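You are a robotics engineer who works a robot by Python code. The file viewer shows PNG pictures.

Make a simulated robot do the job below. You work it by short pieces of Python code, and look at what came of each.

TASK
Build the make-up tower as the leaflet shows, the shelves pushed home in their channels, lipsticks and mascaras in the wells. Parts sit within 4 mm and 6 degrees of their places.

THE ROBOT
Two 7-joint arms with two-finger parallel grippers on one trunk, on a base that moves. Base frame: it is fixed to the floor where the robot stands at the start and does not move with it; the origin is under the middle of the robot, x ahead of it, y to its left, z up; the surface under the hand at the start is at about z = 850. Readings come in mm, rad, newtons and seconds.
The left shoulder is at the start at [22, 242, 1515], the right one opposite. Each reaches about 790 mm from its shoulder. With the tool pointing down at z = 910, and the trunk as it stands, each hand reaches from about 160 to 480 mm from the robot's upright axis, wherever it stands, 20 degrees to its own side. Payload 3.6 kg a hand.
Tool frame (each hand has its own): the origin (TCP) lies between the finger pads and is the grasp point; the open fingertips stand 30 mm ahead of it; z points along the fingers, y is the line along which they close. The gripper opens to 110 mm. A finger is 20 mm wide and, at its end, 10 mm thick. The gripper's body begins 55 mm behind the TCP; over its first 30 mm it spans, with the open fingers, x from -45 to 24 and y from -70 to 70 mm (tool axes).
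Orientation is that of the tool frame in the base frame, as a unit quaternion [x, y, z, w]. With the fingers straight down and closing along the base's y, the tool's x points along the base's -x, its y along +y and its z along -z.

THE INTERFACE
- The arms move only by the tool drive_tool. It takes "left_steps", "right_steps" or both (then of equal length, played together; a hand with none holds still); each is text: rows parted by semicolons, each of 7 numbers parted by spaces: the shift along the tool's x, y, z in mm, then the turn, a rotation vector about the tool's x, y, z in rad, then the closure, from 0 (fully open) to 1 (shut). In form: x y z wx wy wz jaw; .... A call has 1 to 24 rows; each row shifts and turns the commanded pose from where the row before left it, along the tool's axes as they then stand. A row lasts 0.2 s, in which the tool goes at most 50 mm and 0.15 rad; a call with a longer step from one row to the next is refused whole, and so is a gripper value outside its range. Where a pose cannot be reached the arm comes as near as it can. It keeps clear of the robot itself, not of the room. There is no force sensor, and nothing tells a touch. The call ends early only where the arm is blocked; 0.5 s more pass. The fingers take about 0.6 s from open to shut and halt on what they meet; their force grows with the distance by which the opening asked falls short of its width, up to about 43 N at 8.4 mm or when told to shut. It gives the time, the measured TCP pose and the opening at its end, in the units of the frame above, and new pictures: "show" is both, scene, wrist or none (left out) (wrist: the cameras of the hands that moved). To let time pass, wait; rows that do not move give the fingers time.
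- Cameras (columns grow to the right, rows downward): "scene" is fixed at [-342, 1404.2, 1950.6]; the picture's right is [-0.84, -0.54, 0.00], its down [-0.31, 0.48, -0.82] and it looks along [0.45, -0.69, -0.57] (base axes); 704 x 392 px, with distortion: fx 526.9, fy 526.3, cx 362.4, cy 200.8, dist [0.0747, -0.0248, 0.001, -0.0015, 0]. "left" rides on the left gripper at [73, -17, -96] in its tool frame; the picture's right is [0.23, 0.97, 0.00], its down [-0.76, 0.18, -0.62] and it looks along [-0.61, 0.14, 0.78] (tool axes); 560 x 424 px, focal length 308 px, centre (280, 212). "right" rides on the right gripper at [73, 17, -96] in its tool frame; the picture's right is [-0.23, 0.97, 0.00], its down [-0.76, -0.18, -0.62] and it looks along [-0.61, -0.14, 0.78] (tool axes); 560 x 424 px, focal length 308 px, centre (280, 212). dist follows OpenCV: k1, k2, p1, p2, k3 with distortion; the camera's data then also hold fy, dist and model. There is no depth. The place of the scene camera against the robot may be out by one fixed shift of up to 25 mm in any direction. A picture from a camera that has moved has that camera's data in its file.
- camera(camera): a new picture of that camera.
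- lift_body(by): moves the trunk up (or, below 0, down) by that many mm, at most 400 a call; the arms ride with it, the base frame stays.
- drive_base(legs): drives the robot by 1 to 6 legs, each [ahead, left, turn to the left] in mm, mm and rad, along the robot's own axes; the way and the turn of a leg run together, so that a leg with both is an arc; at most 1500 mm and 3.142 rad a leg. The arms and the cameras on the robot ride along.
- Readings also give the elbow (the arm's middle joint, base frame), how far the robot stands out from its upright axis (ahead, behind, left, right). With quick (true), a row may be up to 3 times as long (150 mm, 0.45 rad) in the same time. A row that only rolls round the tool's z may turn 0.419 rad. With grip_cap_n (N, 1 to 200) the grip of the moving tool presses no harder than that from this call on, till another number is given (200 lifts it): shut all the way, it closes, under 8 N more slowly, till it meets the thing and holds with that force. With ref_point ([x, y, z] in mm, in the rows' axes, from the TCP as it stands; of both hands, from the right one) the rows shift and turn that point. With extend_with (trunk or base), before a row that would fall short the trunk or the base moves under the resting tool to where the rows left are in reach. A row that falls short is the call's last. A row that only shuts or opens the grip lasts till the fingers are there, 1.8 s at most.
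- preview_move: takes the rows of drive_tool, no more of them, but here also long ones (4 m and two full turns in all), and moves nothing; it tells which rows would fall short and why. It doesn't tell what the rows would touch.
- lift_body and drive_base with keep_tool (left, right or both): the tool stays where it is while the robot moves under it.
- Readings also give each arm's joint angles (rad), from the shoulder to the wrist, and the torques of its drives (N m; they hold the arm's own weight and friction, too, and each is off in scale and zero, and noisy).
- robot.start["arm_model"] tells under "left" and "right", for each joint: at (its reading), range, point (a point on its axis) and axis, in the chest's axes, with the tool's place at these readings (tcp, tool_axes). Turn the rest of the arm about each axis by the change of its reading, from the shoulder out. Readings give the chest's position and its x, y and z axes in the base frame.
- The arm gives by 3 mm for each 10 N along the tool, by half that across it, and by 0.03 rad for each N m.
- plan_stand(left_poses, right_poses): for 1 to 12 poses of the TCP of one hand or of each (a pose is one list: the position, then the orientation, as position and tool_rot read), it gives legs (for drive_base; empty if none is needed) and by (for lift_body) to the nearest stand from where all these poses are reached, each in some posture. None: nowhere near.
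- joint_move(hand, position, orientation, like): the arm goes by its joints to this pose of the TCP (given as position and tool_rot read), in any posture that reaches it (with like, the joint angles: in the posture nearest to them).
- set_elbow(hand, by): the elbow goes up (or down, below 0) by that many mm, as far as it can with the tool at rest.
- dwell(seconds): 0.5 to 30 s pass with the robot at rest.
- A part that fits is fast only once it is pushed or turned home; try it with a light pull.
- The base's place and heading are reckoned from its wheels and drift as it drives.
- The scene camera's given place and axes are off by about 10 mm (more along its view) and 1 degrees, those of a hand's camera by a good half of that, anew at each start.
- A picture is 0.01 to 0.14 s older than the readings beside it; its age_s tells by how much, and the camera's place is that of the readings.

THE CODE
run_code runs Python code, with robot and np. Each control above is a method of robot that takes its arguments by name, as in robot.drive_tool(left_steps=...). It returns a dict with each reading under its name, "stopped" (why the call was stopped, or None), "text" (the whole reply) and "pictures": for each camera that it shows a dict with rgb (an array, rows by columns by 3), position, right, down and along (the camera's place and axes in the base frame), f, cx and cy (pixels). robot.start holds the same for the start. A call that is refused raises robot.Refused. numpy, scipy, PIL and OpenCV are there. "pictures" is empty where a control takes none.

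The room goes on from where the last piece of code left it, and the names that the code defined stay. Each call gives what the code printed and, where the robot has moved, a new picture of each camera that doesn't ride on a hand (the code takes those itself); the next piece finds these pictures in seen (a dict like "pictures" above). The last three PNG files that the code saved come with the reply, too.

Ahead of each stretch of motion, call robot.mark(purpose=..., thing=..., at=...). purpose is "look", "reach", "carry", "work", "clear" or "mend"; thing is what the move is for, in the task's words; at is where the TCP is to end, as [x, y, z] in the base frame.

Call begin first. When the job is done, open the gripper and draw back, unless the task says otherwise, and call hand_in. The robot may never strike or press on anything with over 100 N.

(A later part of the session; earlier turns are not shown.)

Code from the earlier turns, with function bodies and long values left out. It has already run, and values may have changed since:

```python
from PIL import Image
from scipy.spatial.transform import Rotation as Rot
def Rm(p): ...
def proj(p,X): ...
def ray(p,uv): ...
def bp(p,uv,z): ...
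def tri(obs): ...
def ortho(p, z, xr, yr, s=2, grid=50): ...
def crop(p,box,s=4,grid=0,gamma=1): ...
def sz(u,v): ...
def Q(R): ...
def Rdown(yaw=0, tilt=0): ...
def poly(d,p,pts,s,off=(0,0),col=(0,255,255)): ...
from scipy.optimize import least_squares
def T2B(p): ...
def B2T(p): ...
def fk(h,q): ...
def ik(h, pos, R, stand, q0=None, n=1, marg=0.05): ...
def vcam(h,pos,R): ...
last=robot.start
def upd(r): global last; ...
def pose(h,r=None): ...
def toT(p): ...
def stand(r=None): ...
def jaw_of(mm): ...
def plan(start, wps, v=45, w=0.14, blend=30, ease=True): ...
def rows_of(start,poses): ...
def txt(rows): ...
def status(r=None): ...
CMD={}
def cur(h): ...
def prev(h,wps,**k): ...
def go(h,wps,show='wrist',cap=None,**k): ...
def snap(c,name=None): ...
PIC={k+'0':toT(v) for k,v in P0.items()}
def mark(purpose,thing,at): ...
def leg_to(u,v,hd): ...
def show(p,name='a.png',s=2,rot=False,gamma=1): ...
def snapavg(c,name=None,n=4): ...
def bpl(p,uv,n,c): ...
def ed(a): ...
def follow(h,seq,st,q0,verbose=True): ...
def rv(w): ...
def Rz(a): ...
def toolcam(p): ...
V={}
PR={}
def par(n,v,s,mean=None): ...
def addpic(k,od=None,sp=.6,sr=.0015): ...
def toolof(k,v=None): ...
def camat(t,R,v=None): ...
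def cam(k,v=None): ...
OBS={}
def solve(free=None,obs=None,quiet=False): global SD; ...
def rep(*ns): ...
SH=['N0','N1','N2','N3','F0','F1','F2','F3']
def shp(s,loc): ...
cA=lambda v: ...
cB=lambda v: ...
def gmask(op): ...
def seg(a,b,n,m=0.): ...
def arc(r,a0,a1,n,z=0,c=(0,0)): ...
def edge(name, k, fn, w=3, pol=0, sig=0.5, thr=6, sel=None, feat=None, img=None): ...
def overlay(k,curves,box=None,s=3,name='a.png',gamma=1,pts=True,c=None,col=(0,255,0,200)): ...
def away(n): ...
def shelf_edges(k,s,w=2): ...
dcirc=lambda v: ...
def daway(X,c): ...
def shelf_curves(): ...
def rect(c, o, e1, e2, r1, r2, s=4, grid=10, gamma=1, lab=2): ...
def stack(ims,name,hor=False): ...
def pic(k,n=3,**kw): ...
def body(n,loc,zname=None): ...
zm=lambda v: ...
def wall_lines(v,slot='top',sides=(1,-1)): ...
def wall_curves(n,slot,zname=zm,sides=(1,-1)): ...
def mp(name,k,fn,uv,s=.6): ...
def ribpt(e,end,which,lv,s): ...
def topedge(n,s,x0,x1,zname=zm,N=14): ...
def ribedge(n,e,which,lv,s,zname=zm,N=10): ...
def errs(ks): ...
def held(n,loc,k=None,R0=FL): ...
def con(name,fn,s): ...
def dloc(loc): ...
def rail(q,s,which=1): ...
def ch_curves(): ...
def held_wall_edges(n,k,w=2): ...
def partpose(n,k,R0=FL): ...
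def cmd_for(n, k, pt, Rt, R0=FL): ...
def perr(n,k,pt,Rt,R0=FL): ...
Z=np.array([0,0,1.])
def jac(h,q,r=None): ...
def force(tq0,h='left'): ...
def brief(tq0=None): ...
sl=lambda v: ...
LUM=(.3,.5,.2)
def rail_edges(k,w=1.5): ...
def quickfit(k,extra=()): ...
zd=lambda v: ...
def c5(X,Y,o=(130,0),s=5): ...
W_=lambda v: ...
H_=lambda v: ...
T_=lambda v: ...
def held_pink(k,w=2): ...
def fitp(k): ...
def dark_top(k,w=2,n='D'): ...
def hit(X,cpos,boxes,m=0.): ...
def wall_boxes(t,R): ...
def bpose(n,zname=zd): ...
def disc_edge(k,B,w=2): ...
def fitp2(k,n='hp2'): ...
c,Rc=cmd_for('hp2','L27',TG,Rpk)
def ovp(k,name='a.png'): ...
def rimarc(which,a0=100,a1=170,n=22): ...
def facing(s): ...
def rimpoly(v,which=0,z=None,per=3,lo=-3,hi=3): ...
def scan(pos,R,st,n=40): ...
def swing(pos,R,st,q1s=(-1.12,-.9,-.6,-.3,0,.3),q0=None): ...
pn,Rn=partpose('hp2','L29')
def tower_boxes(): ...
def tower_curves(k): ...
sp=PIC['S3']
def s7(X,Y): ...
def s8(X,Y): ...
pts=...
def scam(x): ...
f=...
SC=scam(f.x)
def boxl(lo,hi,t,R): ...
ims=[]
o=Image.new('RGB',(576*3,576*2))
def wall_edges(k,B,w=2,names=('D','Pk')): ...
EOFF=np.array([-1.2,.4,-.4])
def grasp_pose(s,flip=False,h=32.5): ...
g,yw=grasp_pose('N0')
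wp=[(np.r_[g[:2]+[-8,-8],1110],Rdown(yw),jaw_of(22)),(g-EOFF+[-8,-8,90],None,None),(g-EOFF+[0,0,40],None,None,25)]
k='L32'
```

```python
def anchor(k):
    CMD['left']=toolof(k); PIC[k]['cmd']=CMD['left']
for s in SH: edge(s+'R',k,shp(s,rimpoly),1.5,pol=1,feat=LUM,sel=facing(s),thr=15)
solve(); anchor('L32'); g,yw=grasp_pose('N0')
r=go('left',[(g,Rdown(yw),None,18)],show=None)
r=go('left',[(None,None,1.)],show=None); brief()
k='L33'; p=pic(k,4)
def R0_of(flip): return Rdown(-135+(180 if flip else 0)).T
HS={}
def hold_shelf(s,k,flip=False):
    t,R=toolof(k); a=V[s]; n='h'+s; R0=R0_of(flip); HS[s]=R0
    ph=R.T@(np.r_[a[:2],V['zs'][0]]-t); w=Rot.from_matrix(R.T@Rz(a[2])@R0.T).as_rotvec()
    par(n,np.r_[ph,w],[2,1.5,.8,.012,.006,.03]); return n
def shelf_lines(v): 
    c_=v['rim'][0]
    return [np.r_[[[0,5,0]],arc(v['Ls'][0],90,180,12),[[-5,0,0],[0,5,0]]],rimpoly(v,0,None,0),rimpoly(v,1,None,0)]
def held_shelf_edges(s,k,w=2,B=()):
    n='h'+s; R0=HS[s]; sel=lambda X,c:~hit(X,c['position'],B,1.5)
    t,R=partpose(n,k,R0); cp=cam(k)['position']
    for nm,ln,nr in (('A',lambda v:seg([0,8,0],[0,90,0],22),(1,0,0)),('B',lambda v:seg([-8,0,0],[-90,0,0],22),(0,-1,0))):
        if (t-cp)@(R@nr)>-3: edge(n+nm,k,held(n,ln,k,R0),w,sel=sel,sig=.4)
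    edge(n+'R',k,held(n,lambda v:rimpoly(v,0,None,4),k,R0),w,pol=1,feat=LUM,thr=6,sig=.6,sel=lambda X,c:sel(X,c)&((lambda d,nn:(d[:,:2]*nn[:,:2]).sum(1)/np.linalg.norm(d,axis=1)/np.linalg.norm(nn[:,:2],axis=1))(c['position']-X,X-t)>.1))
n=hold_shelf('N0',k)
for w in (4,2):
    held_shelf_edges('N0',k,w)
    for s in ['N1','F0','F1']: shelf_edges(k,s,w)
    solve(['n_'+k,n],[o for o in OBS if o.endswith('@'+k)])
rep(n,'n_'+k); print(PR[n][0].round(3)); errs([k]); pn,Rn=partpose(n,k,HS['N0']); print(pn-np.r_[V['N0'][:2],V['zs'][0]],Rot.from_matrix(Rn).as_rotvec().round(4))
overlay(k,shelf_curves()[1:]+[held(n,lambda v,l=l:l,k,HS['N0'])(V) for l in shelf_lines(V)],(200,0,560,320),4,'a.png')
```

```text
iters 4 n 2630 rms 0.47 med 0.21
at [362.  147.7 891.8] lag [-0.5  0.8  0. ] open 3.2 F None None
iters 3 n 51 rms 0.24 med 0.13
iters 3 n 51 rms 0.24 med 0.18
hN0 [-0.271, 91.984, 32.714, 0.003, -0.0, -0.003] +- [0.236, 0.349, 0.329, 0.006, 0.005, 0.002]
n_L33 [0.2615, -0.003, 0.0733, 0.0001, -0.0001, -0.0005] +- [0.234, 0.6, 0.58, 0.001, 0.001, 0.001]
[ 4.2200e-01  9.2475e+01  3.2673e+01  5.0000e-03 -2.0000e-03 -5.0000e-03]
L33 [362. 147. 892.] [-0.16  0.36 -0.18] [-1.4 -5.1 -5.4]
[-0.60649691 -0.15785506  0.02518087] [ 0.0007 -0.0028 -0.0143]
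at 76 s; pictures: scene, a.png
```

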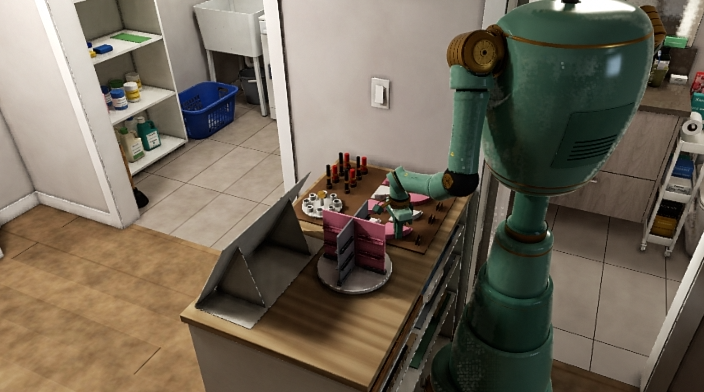

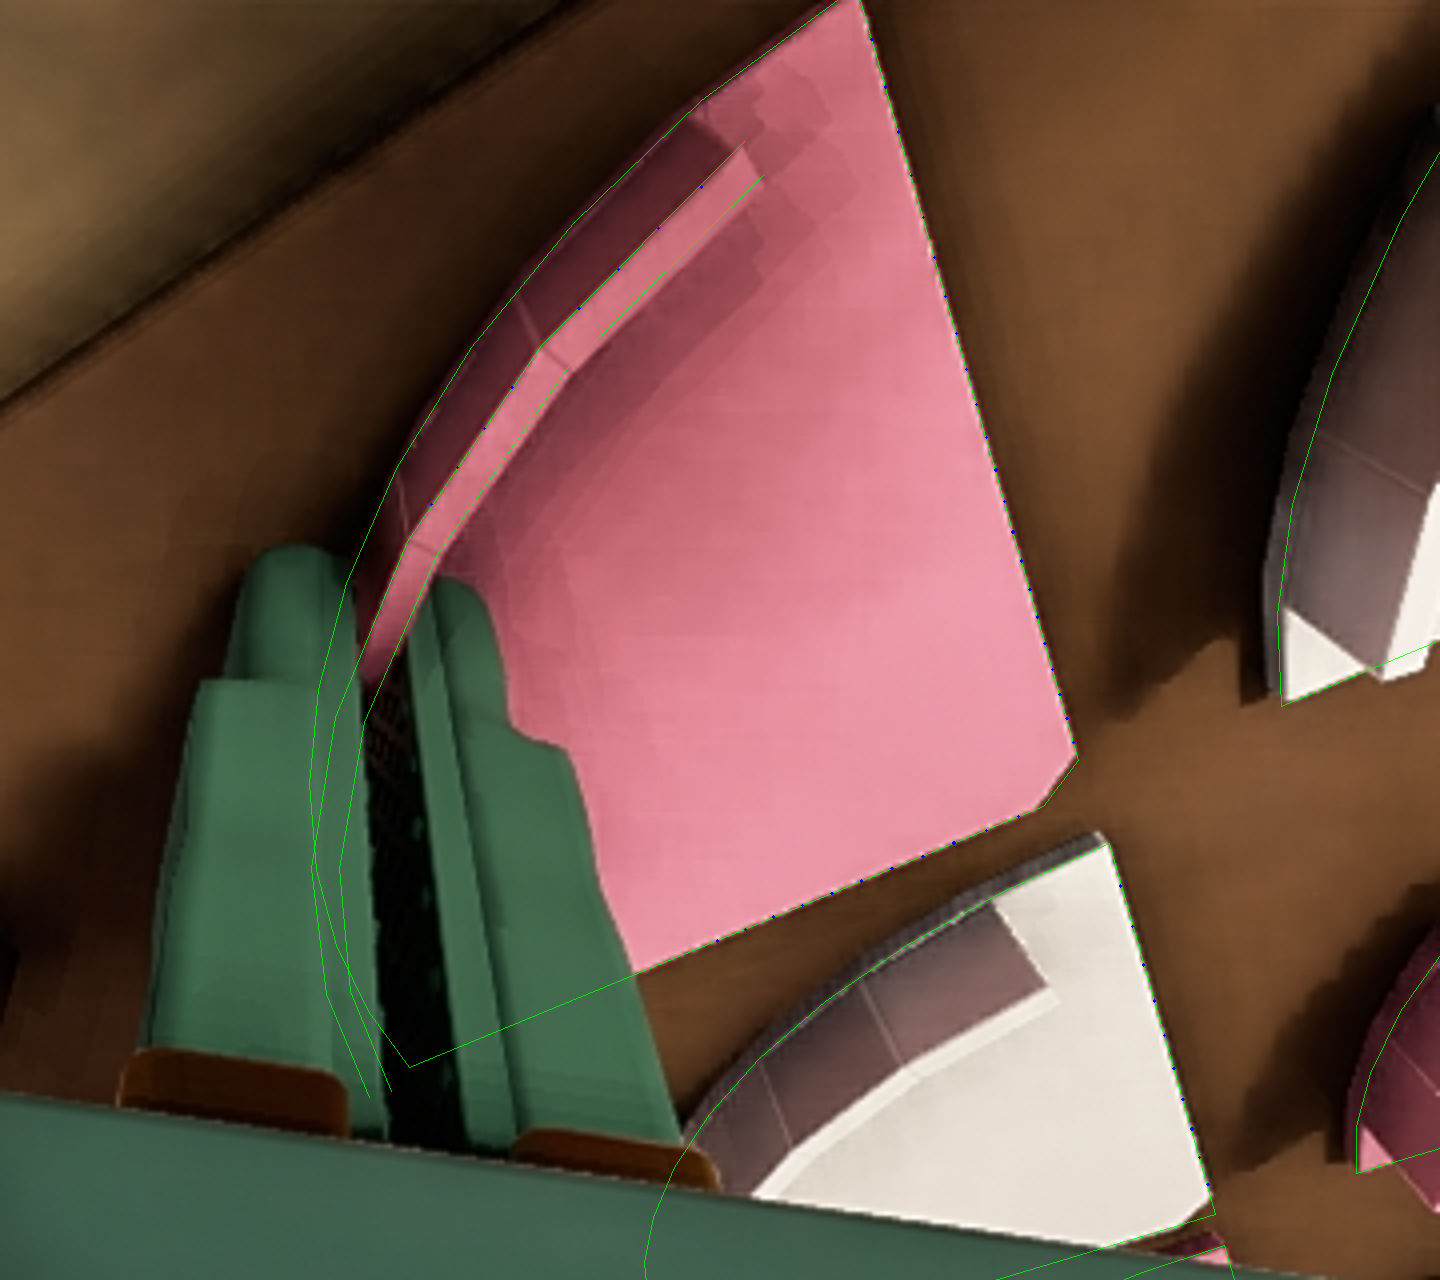

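```python
c_=cam('L33'); A_=shp('N1',cA)(V)[0]
for t in (3,4,5): print(t,((proj(c_,A_-[0,0,t])[0]-[200,0]+.5)*4).round(),((proj(c_,A_)[0]-[200,0]+.5)*4).round())
TS=4.
def home(al,lv):
    # shelf pose that touches both walls; top face height
    tD,RD=bpose('D'); tP,RP=bpose('Pk'); h=V['rib'][0]+lv*V['rib'][4]
    a=tD+RD@[0,0,h]; b=tP+RP@[0,0,h]; nD=RD[:,1]; nP=RP[:,1]; o=np.r_[ed(al),0]
    nD=nD*np.sign(nD@o); nP=nP*np.sign(nP@o); T2=V['wd'][2]/2
    xy=np.linalg.solve([nD[:2],nP[:2]],[nD[:2]@a[:2]+T2,nP[:2]@b[:2]+T2])
    yaw=(V['D'][3]-np.pi/2+V['Pk'][3])/2
    return np.r_[xy,V['disc'][2]+h+TS],Rz(np.radians(al-135)+yaw),np.r_[ed(al+np.degrees(yaw)),0]
def tool_for(s,pt,Rt):
    a=V['h'+s]; Rh=rv(a[3:])@HS[s]; R=Rt@Rh.T; return pt-R@a[:3],R
pt,Rt,out=home(135,0); tt,RR=tool_for('N0',pt,Rt); print(pt,tt)
anchor('L33'); g=CMD['left'][0]
wp=[(g+[0,0,30],None,1,25),(np.r_[g[:2]+[-12,-8],1112],None,1),(np.r_[(tt+26*out)[:2],1112],RR,1),(tt+26*out+[0,0,40],RR,1,35),(tt+25*out+[0,0,4],RR,1,20)]
rr_=prev('left',wp,blend=25)
if 'every row' in rr_['text']:
    mark('carry','pink shelf',tt)
    r=go('left',wp,show=None,blend=25); status()
    k='L34'; p=pic(k,4)
    def ovs(k,s,name='a.png',box=(100,0,560,320),sc=4,gamma=.7): overlay(k,tower_curves(k)+[dcirc(V)]+[held('h'+s,lambda v,l=l:l,k,HS[s])(V) for l in shelf_lines(V)],box,sc,name,gamma=gamma)
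    ovs(k,'N0',box=(0,0,560,320),sc=3); show(p,'b.png',3,gamma=.7)
```

```text
3 [1097.  829.] [1109.  844.]
4 [1093.  824.] [1109.  844.]
5 [1090.  819.] [1109.  844.]
[427.92109454 344.10404174 932.69273824] [363.60599358 410.00794982 965.12029587]
18 rows: every row is in reach
left [343.6 427.9 970.5] z [ 0.001  0.003 -1.   ] y [ 0.701 -0.714 -0.001] open 3.2 q [-0.55  0.01  1.1   1.6   1.   -1.63 -2.21] elbow [  88.  322. 1248.]
right [  24.1 -234.  1179.7] z [ 0.  0. -1.] y [0.73  0.683 0.   ] open 110.0 q [ 0.71  0.77 -1.3   2.41  1.66 -2.18  2.25] elbow [-216. -392. 1339.]
stand [ -23.2   43.7  -46.9 1516.5] stopped None t 80.6
at 81 s; pictures: scene, a.png, b.png
```

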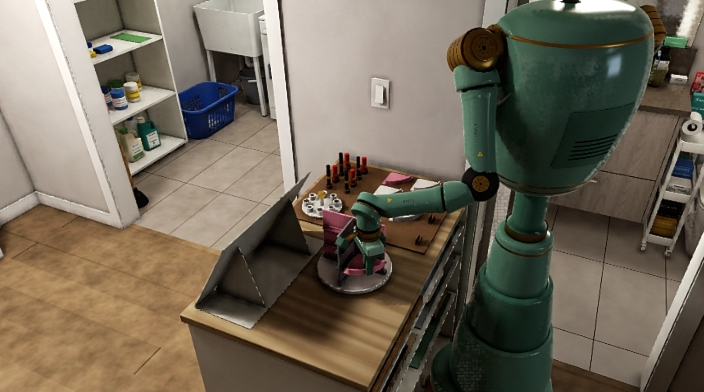

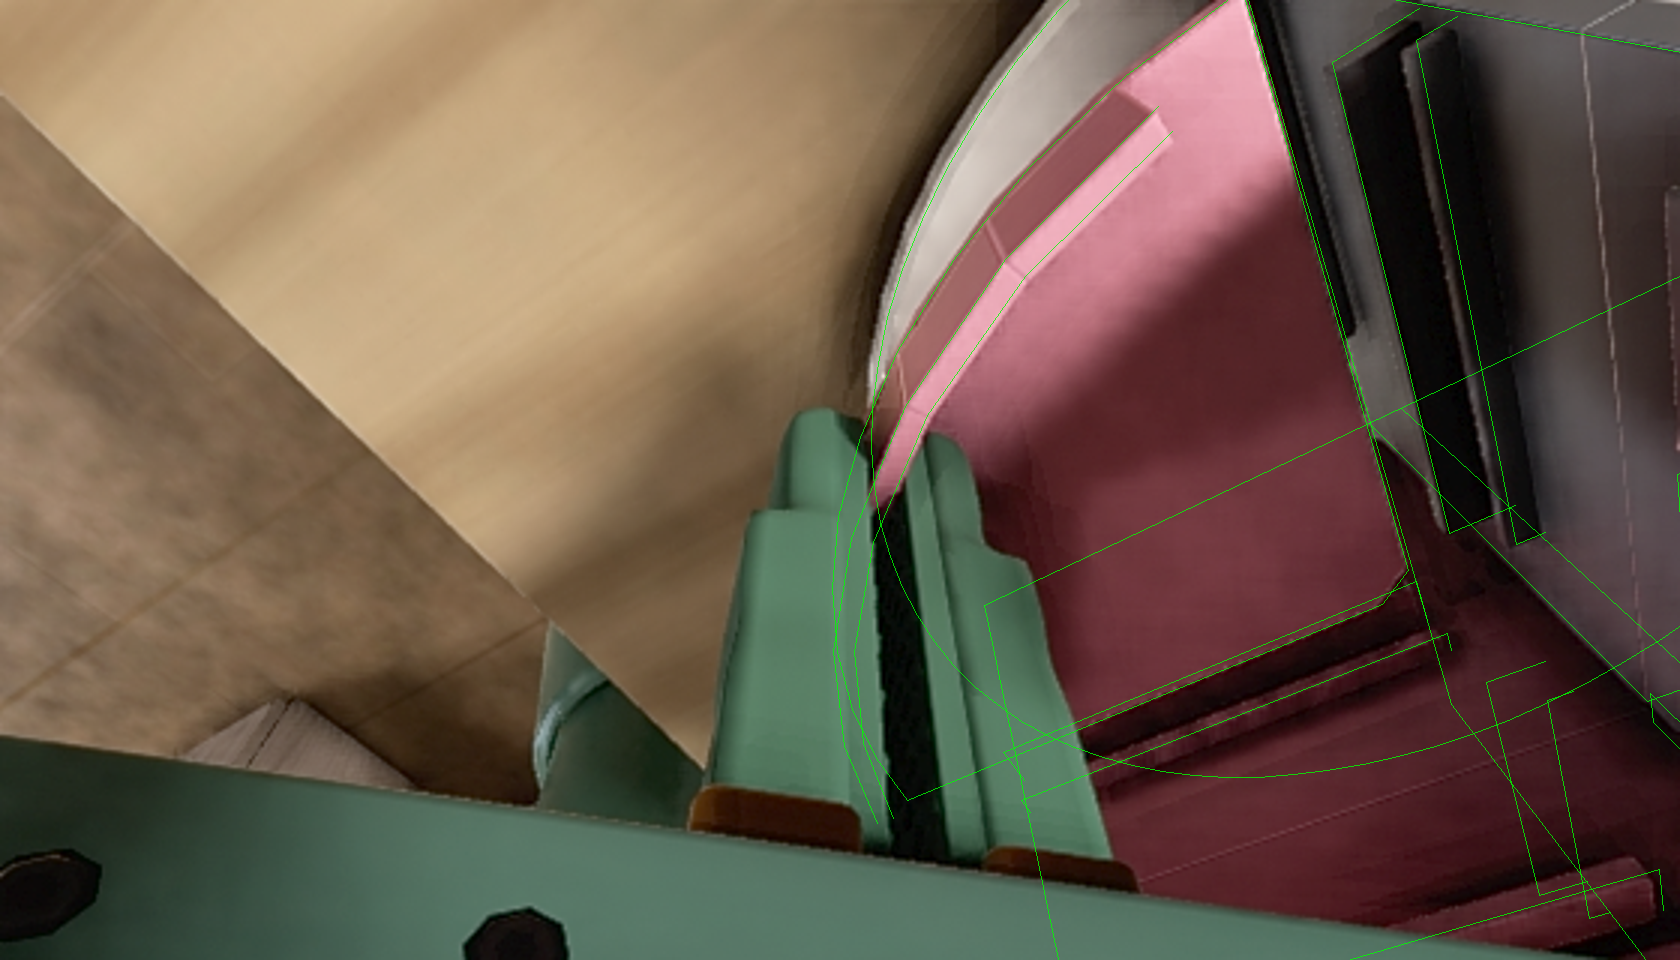

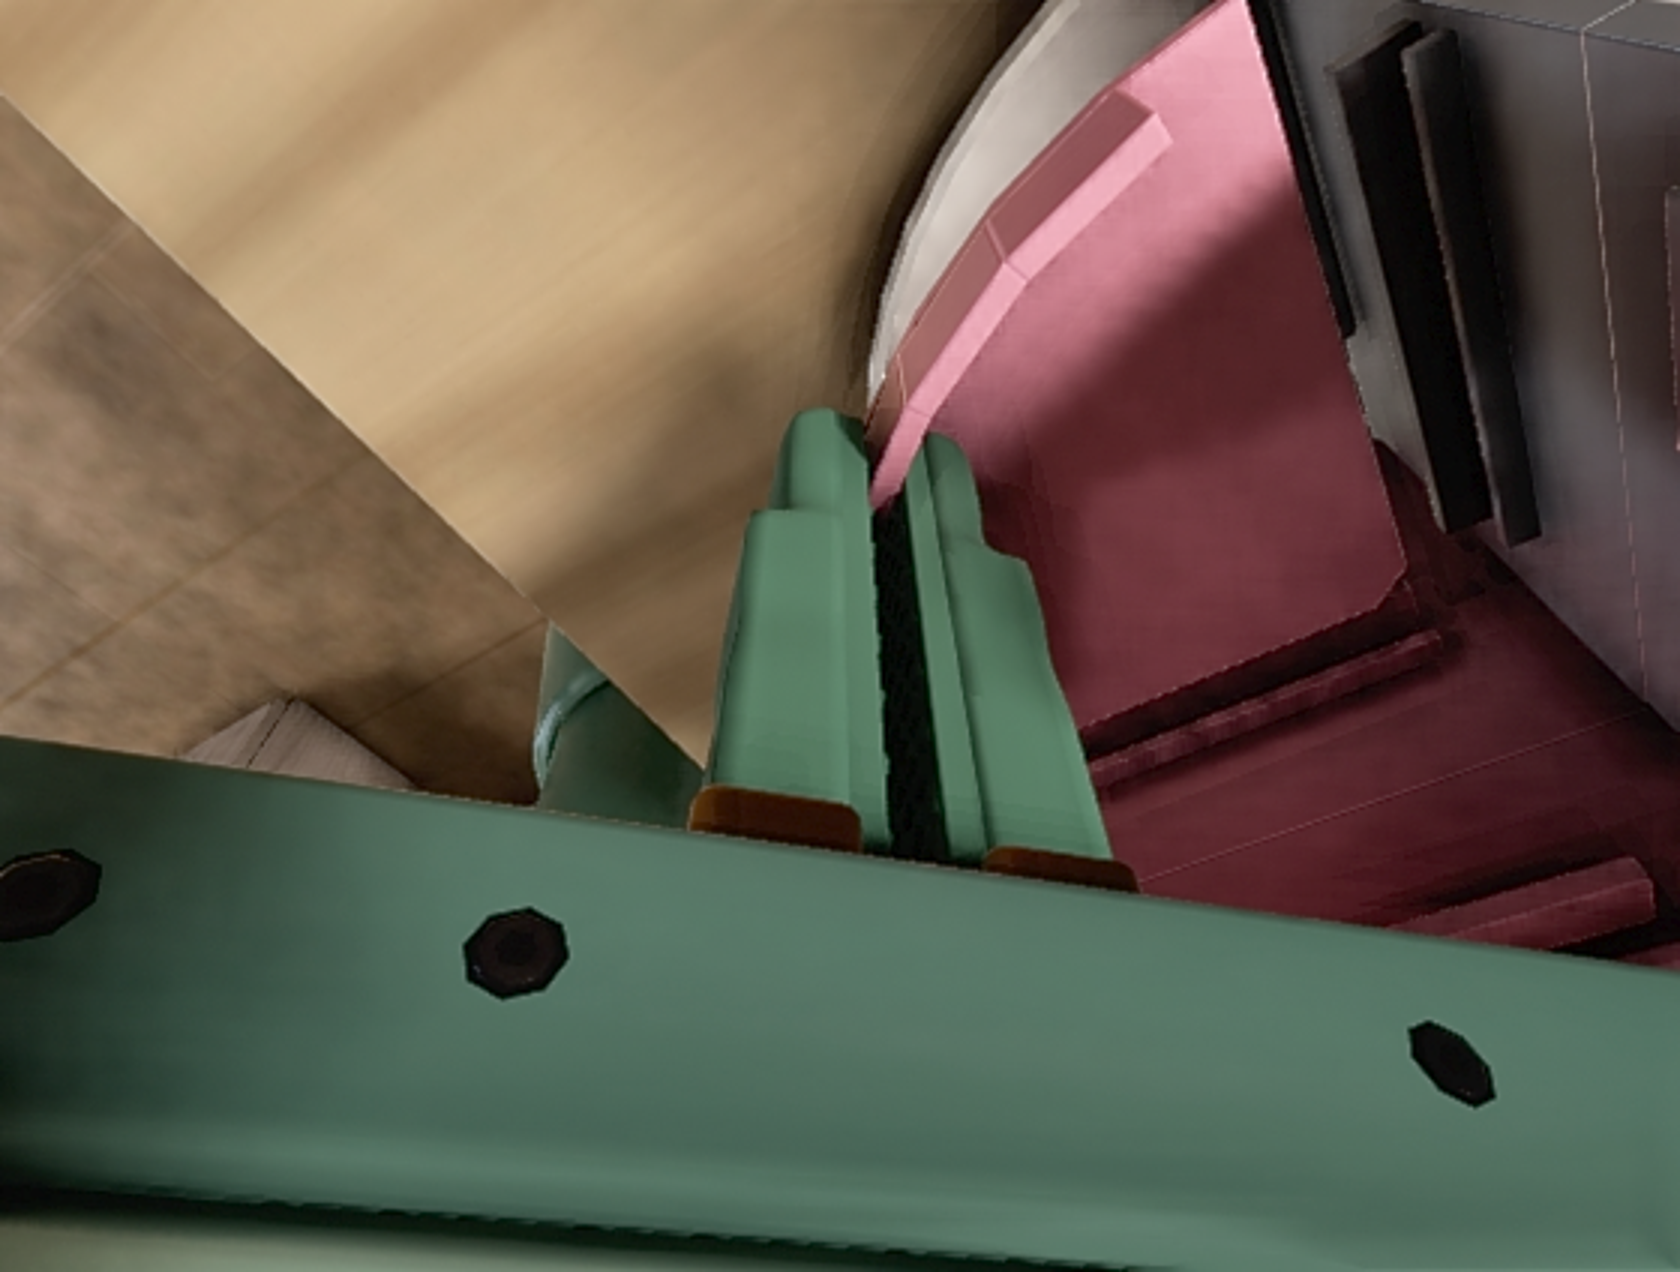

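```python
PIC['L34']['rgb']=snapavg('left',None,8)['rgb']
crop(PIC['L34'],(420,0,560,200),7,grid=10,gamma=.45).save('a.png')
crop(PIC['L34'],(350,170,560,330),7,grid=10,gamma=.45).save('b.png')
stack([crop(PIC['L33'],(440,195,490,235),16,grid=10,gamma=.6),crop(PIC['L33'],(505,135,555,185),16,grid=10,gamma=.6)],'c.png',True)
```

```text
at 81 s; pictures: a.png, b.png, c.png
```

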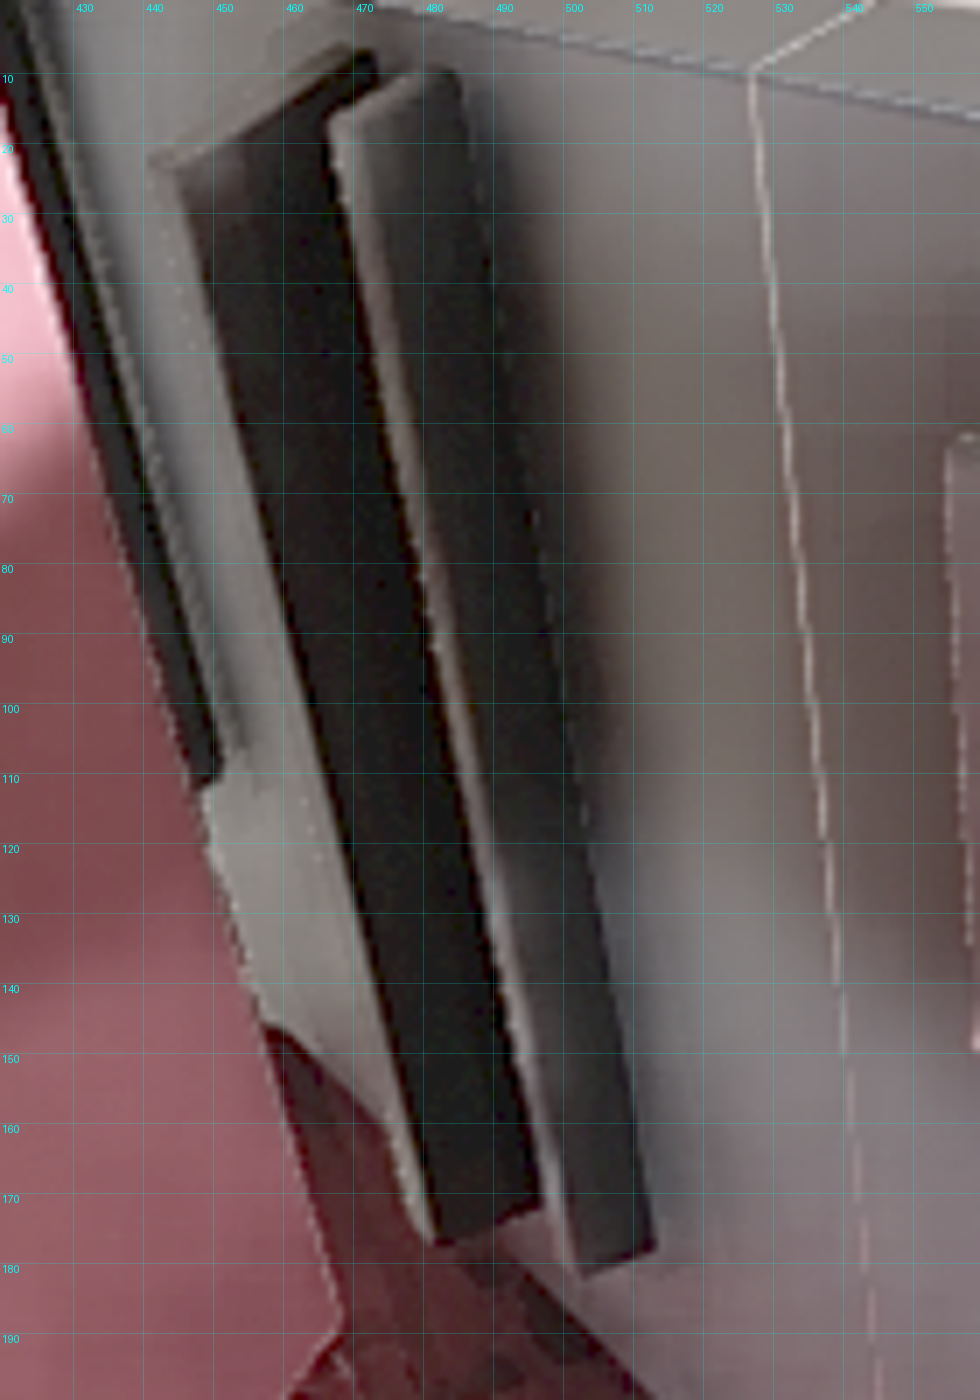

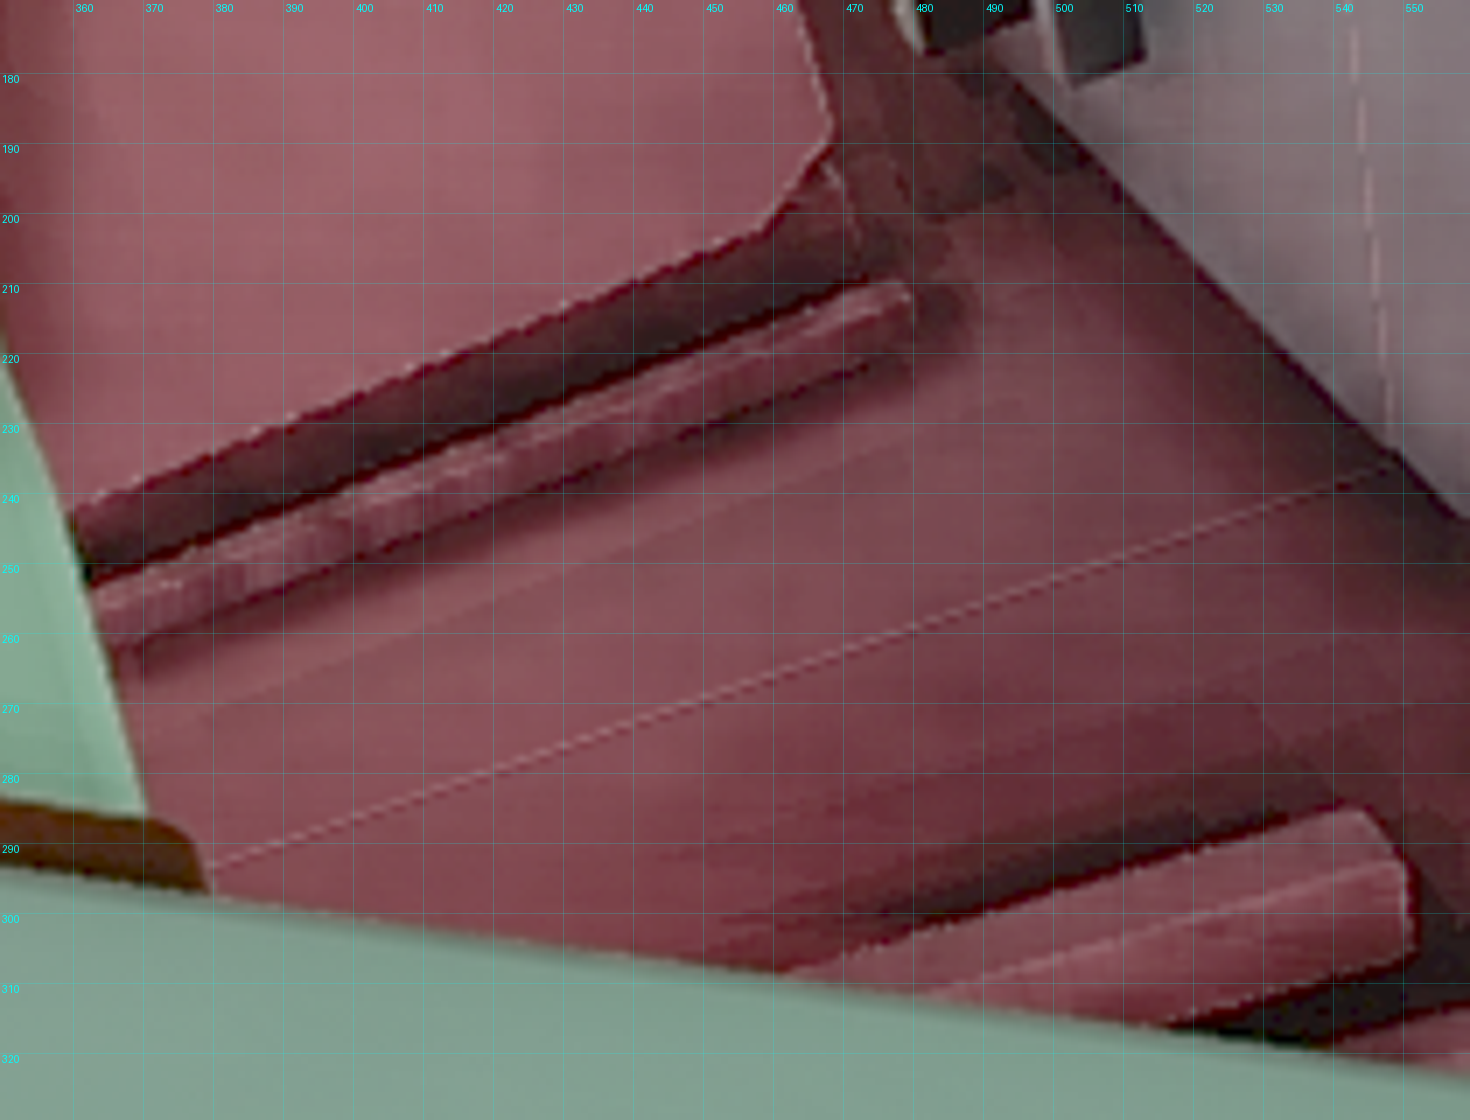

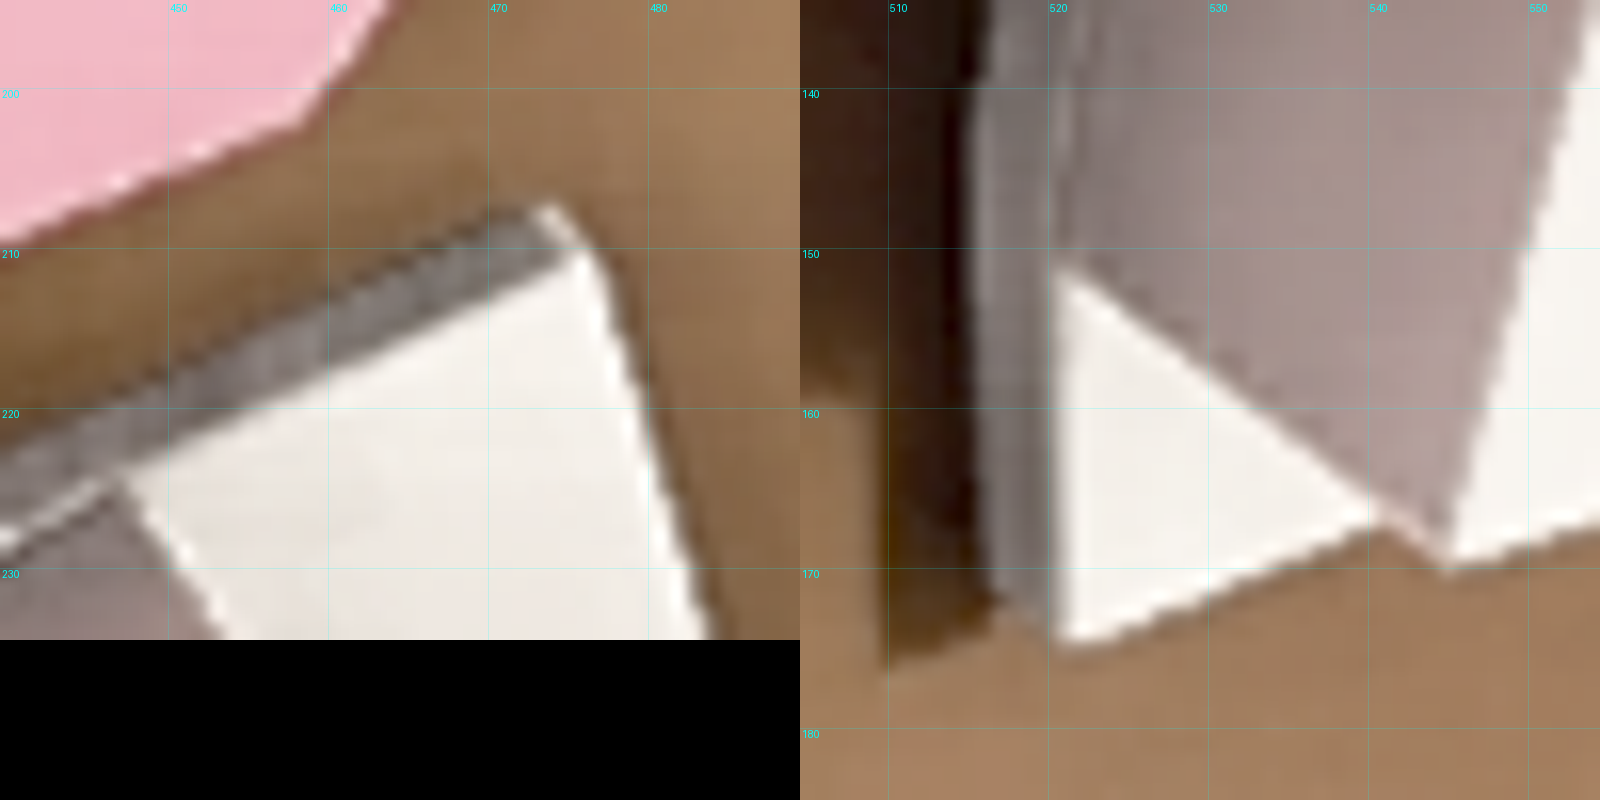

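```python
TS=3.1; k='L34'
par('rt',[3,2.5],[1,1]); par('seam',91,3)
def rp(e,end,which,lv,s,bot=0,root=0):
    return lambda v:[e*v['rib'][5+end],s*(v['wd'][2]/2+(1-root)*v['rib'][1+2*which]),v['rib'][2*which]+lv*v['rib'][4]-bot*v['rt'][which]]
for i,(n,a,uv) in enumerate([('D',(1,1,0,0,1),(444.3,24.3)),('D',(1,1,0,0,1,1),(440.6,22.2)),('D',(1,0,0,0,1),(482,177.6)),('D',(1,1,1,0,1),(469.3,17.3)),('D',(1,1,1,0,1,1),(466.2,16.5)),('D',(1,0,1,0,1),(502.7,182.2)),('D',(1,0,1,0,1,0,1),(513.3,178.2)),('D',(1,1,1,0,1,0,1),(484.5,9.3)),
    ('Pk',(-1,0,0,1,1),(550,292.5)),('Pk',(-1,0,0,1,1,1),(543,284.3)),('Pk',(-1,0,1,0,1),(479.5,212)),('Pk',(-1,0,1,0,1,1),(477,209))]): mp('q%d'%i,k,body(n,rp(*a),zd),uv,.7)
mp('seam1',k,body('D',lambda v:[W_(v),T_(v),v['seam'][0]],zd),(526.8,9.6),.7); mp('seam2',k,body('Pk',lambda v:[-T_(v),T_(v),v['seam'][0]],zd),(547.8,236.5),1)
def rline(n,e,which,lv,s,bot=0,N=12): return body(n,lambda v:seg(rp(e,0,which,lv,s,bot)(v),rp(e,1,which,lv,s,bot)(v),N,.08),zd)
def shelf_box(t,R): return [(t,R,(-60,0,-3),(0,60,0)),(t,R,(-94,0,-3),(0,30,0)),(t,R,(-30,0,-3),(0,94,0))]
def quarter(al):
    o=np.r_[ed(al),0]; q={}
    for n in ('D','Pk'):
        t,R=bpose(n); q[n]=(int(np.sign(o@R[:,0])),int(np.sign(o@R[:,1])))
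    return q
def chan_edges(k,al,lv,s,w=2,extra=()):
    B=tower_boxes()+list(extra)
    if s: B=B+shelf_box(*partpose('h'+s,k,HS[s]))
    sel=lambda X,c:~hit(X,c['position'],B,.8); cp=cam(k)['position']; cnt=[]
    for n,(e,sd) in quarter(al).items():
        for l in (0,1):
            for which,bot in ((0,0),(1,1)) if l==lv else ((0,1),):
                fn=rline(n,e,which,l,sd,bot); X=fn(V); uv=proj(cam(k),X); t=uv[-1]-uv[0]; nr=np.array([t[1],-t[0]])
                # toward the rib's lit front face
                d=proj(cam(k),X[5]+[0,0,1 if bot else -1])[0]-uv[5]
                cnt.append(edge('c%s%d%d%d'%(n,l,which,bot),k,fn,w,pol=int(np.sign(d@nr)),feat=(.5,.3,.2),thr=2,sig=.6,sel=sel))
        t,R=bpose(n)
        cnt.append(edge('cv'+n,k,body(n,lambda v,e=e,sd=sd:seg([e*W_(v),sd*T_(v),72+60*lv],[e*W_(v),sd*T_(v),112+60*lv],8),zd),w,thr=2,sig=.8,sel=sel))
    cnt.append(disc_edge(k,B,w+1)); return cnt
solve(quiet=True)
for w in (2,1.5):
    print(chan_edges(k,135,0,'N0',w)); held_shelf_edges('N0',k,1.5,tower_boxes()); solve()
rep('rib','rt','seam','wd','D','Pk','hN0','disc','ext','n_L34')
pt,Rt,out=home(135,0); perr('hN0',k,pt+25*out,Rt,HS['N0'])
ovs(k,'N0',box=(280,0,560,320),sc=5,gamma=.5)
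```

```text
[12, 12, 1, 6, 0, 8, 3, 0, 1]
iters 4 n 2791 rms 0.47 med 0.21
[12, 12, 1, 6, 0, 8, 3, 0, 1]
iters 4 n 2791 rms 0.47 med 0.21
rib [61.299, 10.044, 69.027, 4.645, 60.173, 19.536, 97.47] +- [0.593, 0.11, 0.558, 0.128, 0.348, 0.12, 0.232]
rt [3.615, 2.65] +- [0.237, 0.266]
seam [91.506] +- [0.579]
wd [199.095, 181.107, 4.941] +- [0.459, 0.503, 0.036]
D [430.286, 342.178, -0.032, 1.564, 0.001, 0.001] +- [0.267, 0.301, 0.185, 0.001, 0.002, 0.002]
Pk [430.094, 341.408, 0.047, -0.007, 0.001, -0.0] +- [0.337, 0.425, 0.188, 0.003, 0.003, 0.002]
hN0 [-0.242, 92.005, 32.737, 0.002, 0.001, -0.003] +- [0.281, 0.354, 0.458, 0.005, 0.005, 0.002]
disc [430.08, 341.41, 868.2, 114.797] +- [0.176, 0.18, 0.482, 0.151]
ext [-8.5599, -2.1964, 8.6991, -0.008, -0.0072, 0.0006] +- [0.245, 0.171, 0.39, 0.001, 0.001, 0.001]
n_L34 [0.3601, 0.1552, 0.23, -0.0001, -0.0002, 0.0015] +- [0.279, 0.347, 0.444, 0.001, 0.001, 0.001]
part off [-1.48  0.14  5.37] rot mrad [3.8 0.2 1.6]
at 81 s; pictures: a.png
```

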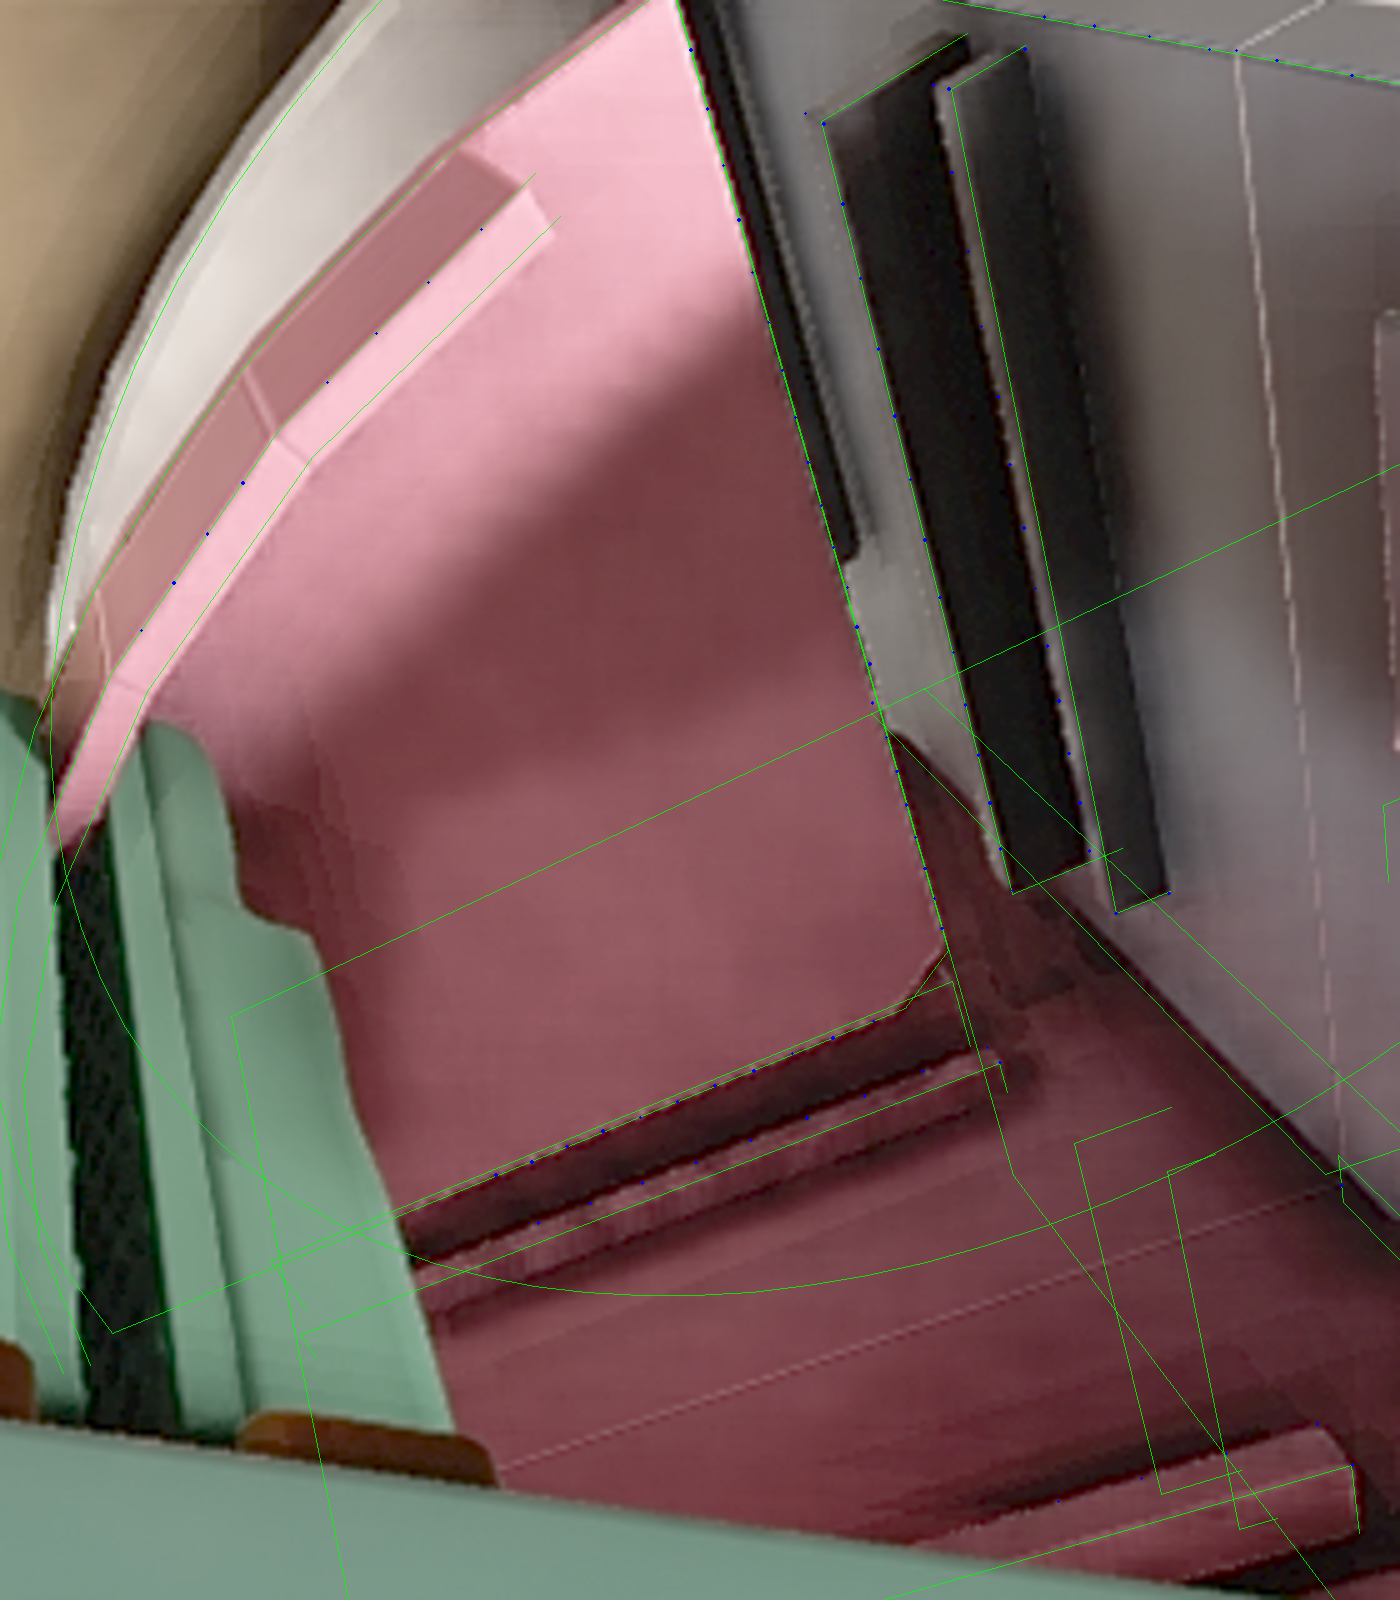

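```python
def local(k): return [o for o in OBS if o.endswith('@'+k)]
def fit_ins(k,s,al,lv,extra=(),free=()):
    for w in (4,2,1.5):
        chan_edges(k,al,lv,s,w,extra)
        if s: held_shelf_edges(s,k,min(w,2),tower_boxes())
        solve(['n_'+k]+list(free),local(k),quiet=True)
def serr(k,s,al,lv):
    pt,Rt,out=home(al,lv); pn,Rn=partpose('h'+s,k,HS[s]); tg=np.cross([0,0,1],out); mid=np.array([-35,35,0.]); d=pn+Rn@mid-pt-Rt@mid; w=Rot.from_matrix(Rn@Rt.T).as_rotvec()*1e3
    print(k,'out %.2f side %.2f up %.2f | roll %.1f pitch %.1f yaw %.1f mrad | n'%(d@out,d@tg,d[2],w@out,w@tg,w[2]),V['n_'+k][:3].round(2),'sd',SD['n_'+k][:3].round(2))
    return d@out,d@tg,d[2]
anchor('L34'); tt,RR=tool_for('N0',pt,Rt)
mark('carry','pink shelf',tt)
r=go('left',[(tt+16*out+2.4*Z,RR,1,8),(tt+10*out+2.2*Z,RR,1,6)],show=None,blend=3); tq=np.array(last['left_joint torques']); brief()
k='L35'; p=pic(k,4); fit_ins(k,'N0',135,0); serr(k,'N0',135,0); errs([k]); ovs(k,'N0',box=(280,0,560,320),sc=4,gamma=.5)
```

```text
at [358.1 417.  966.2] lag [ 1.5  0.2 -1.2] open 3.2 F None None
L35 out 8.51 side -1.20 up -0.46 | roll 3.2 pitch 2.9 yaw 3.2 mrad | n [ 0.35 -0.11 -2.26] sd [0.09 0.12 0.19]
L35 [357. 417. 967.] [ 1.81 -0.18 -2.79] [-4.3  0.2  3.2]
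at 82 s; pictures: scene, a.png
```

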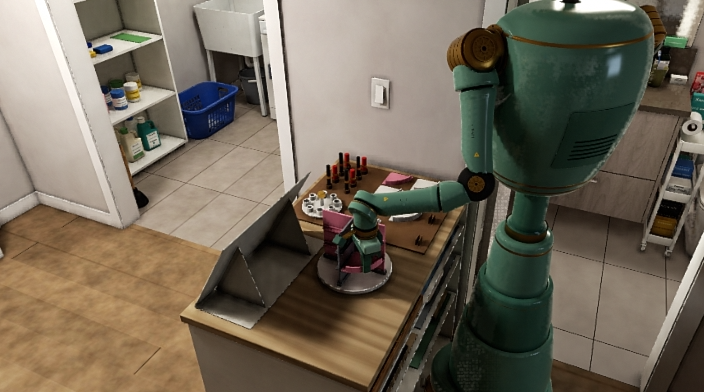

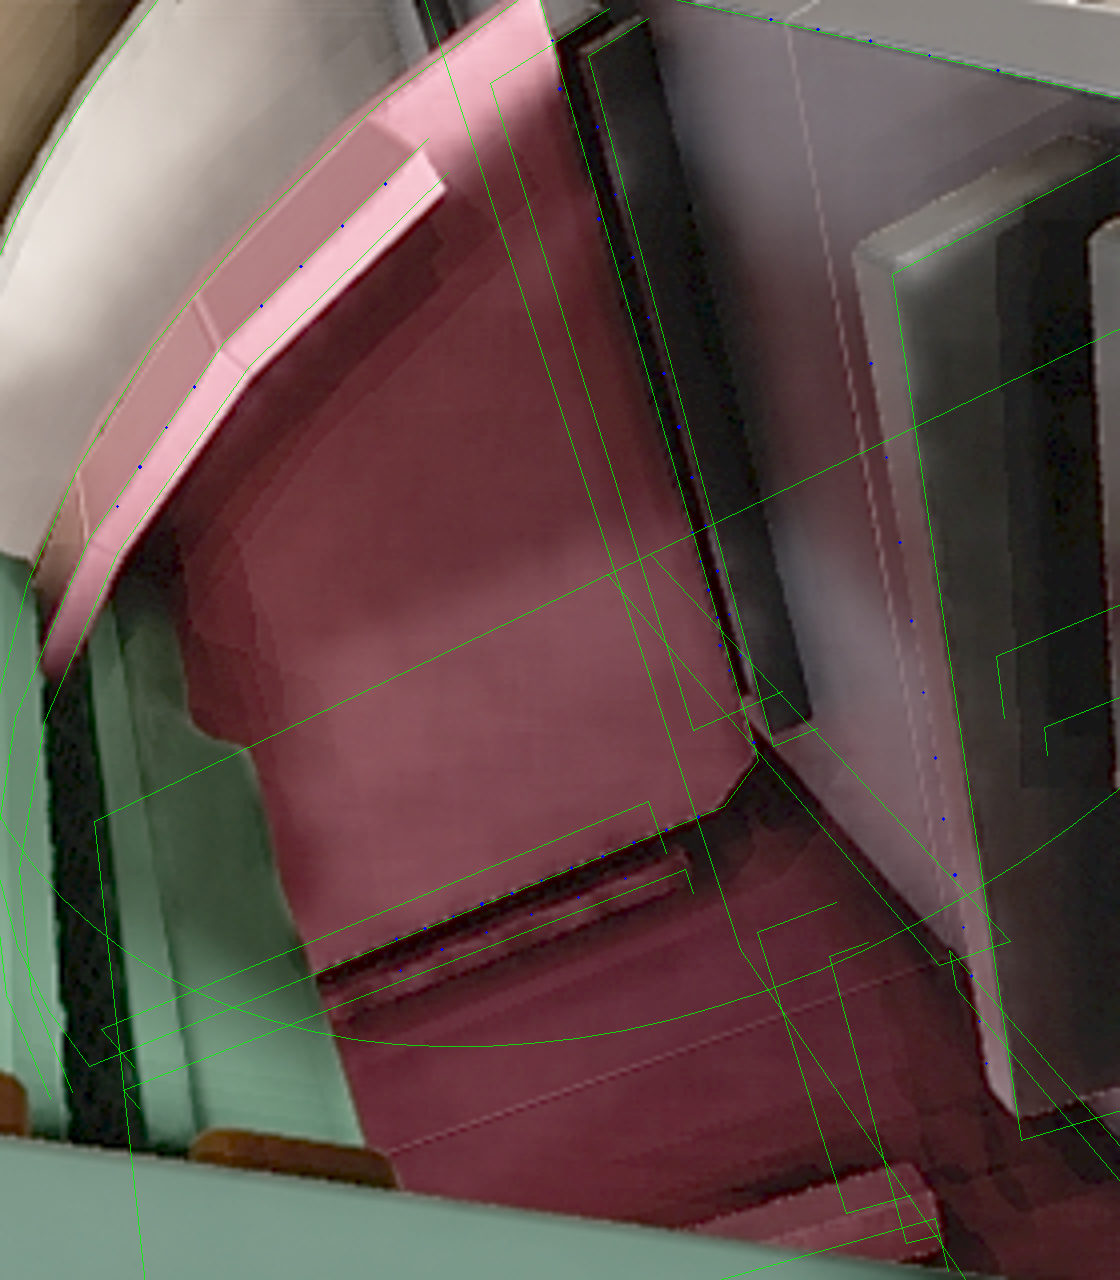

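```python
for o_ in local('L35'): OBS.pop(o_)
V['n_L35'][:]=0
def chan_curves(al):
    L=[]
    for n,(e,sd) in quarter(al).items():
        for l in (0,1):
            for which in (0,1):
                P=lambda end,bot,root:body(n,rp(e,end,which,l,sd,bot,root),zd)(V)[0]
                L+=[np.array([P(0,0,1),P(0,0,0),P(1,0,0),P(1,0,1)]),np.array([P(0,0,0),P(0,1,0),P(1,1,0),P(1,0,0)])]
        L.append(body(n,lambda v:[[e*W_(v),sd*T_(v),0],[e*W_(v),sd*T_(v),H_(v)],[e*3,sd*T_(v),H_(v)]],zd)(V))
        L.append(body(n,lambda v:[[e*W_(v),sd*T_(v),v['seam'][0]],[e*3,sd*T_(v),v['seam'][0]]],zd)(V))
    return L
def ovs(k,s,al,name='a.png',box=(280,0,560,320),sc=4,gamma=.5,both=True):
    cs=chan_curves(al)+[dcirc(V)]+([held('h'+s,lambda v,l=l:l,k,HS[s])(V) for l in shelf_lines(V)] if s else [])
    im=overlay(k,cs,box,sc,None,gamma=gamma,col=(0,255,0,150))
    stack([im,crop(PIC[k],box,sc,gamma=gamma,grid=0)] if both else [im],name,True)
ovs('L35','N0',135,box=(380,0,560,320),sc=5)
```

```text
at 82 s; pictures: a.png
```

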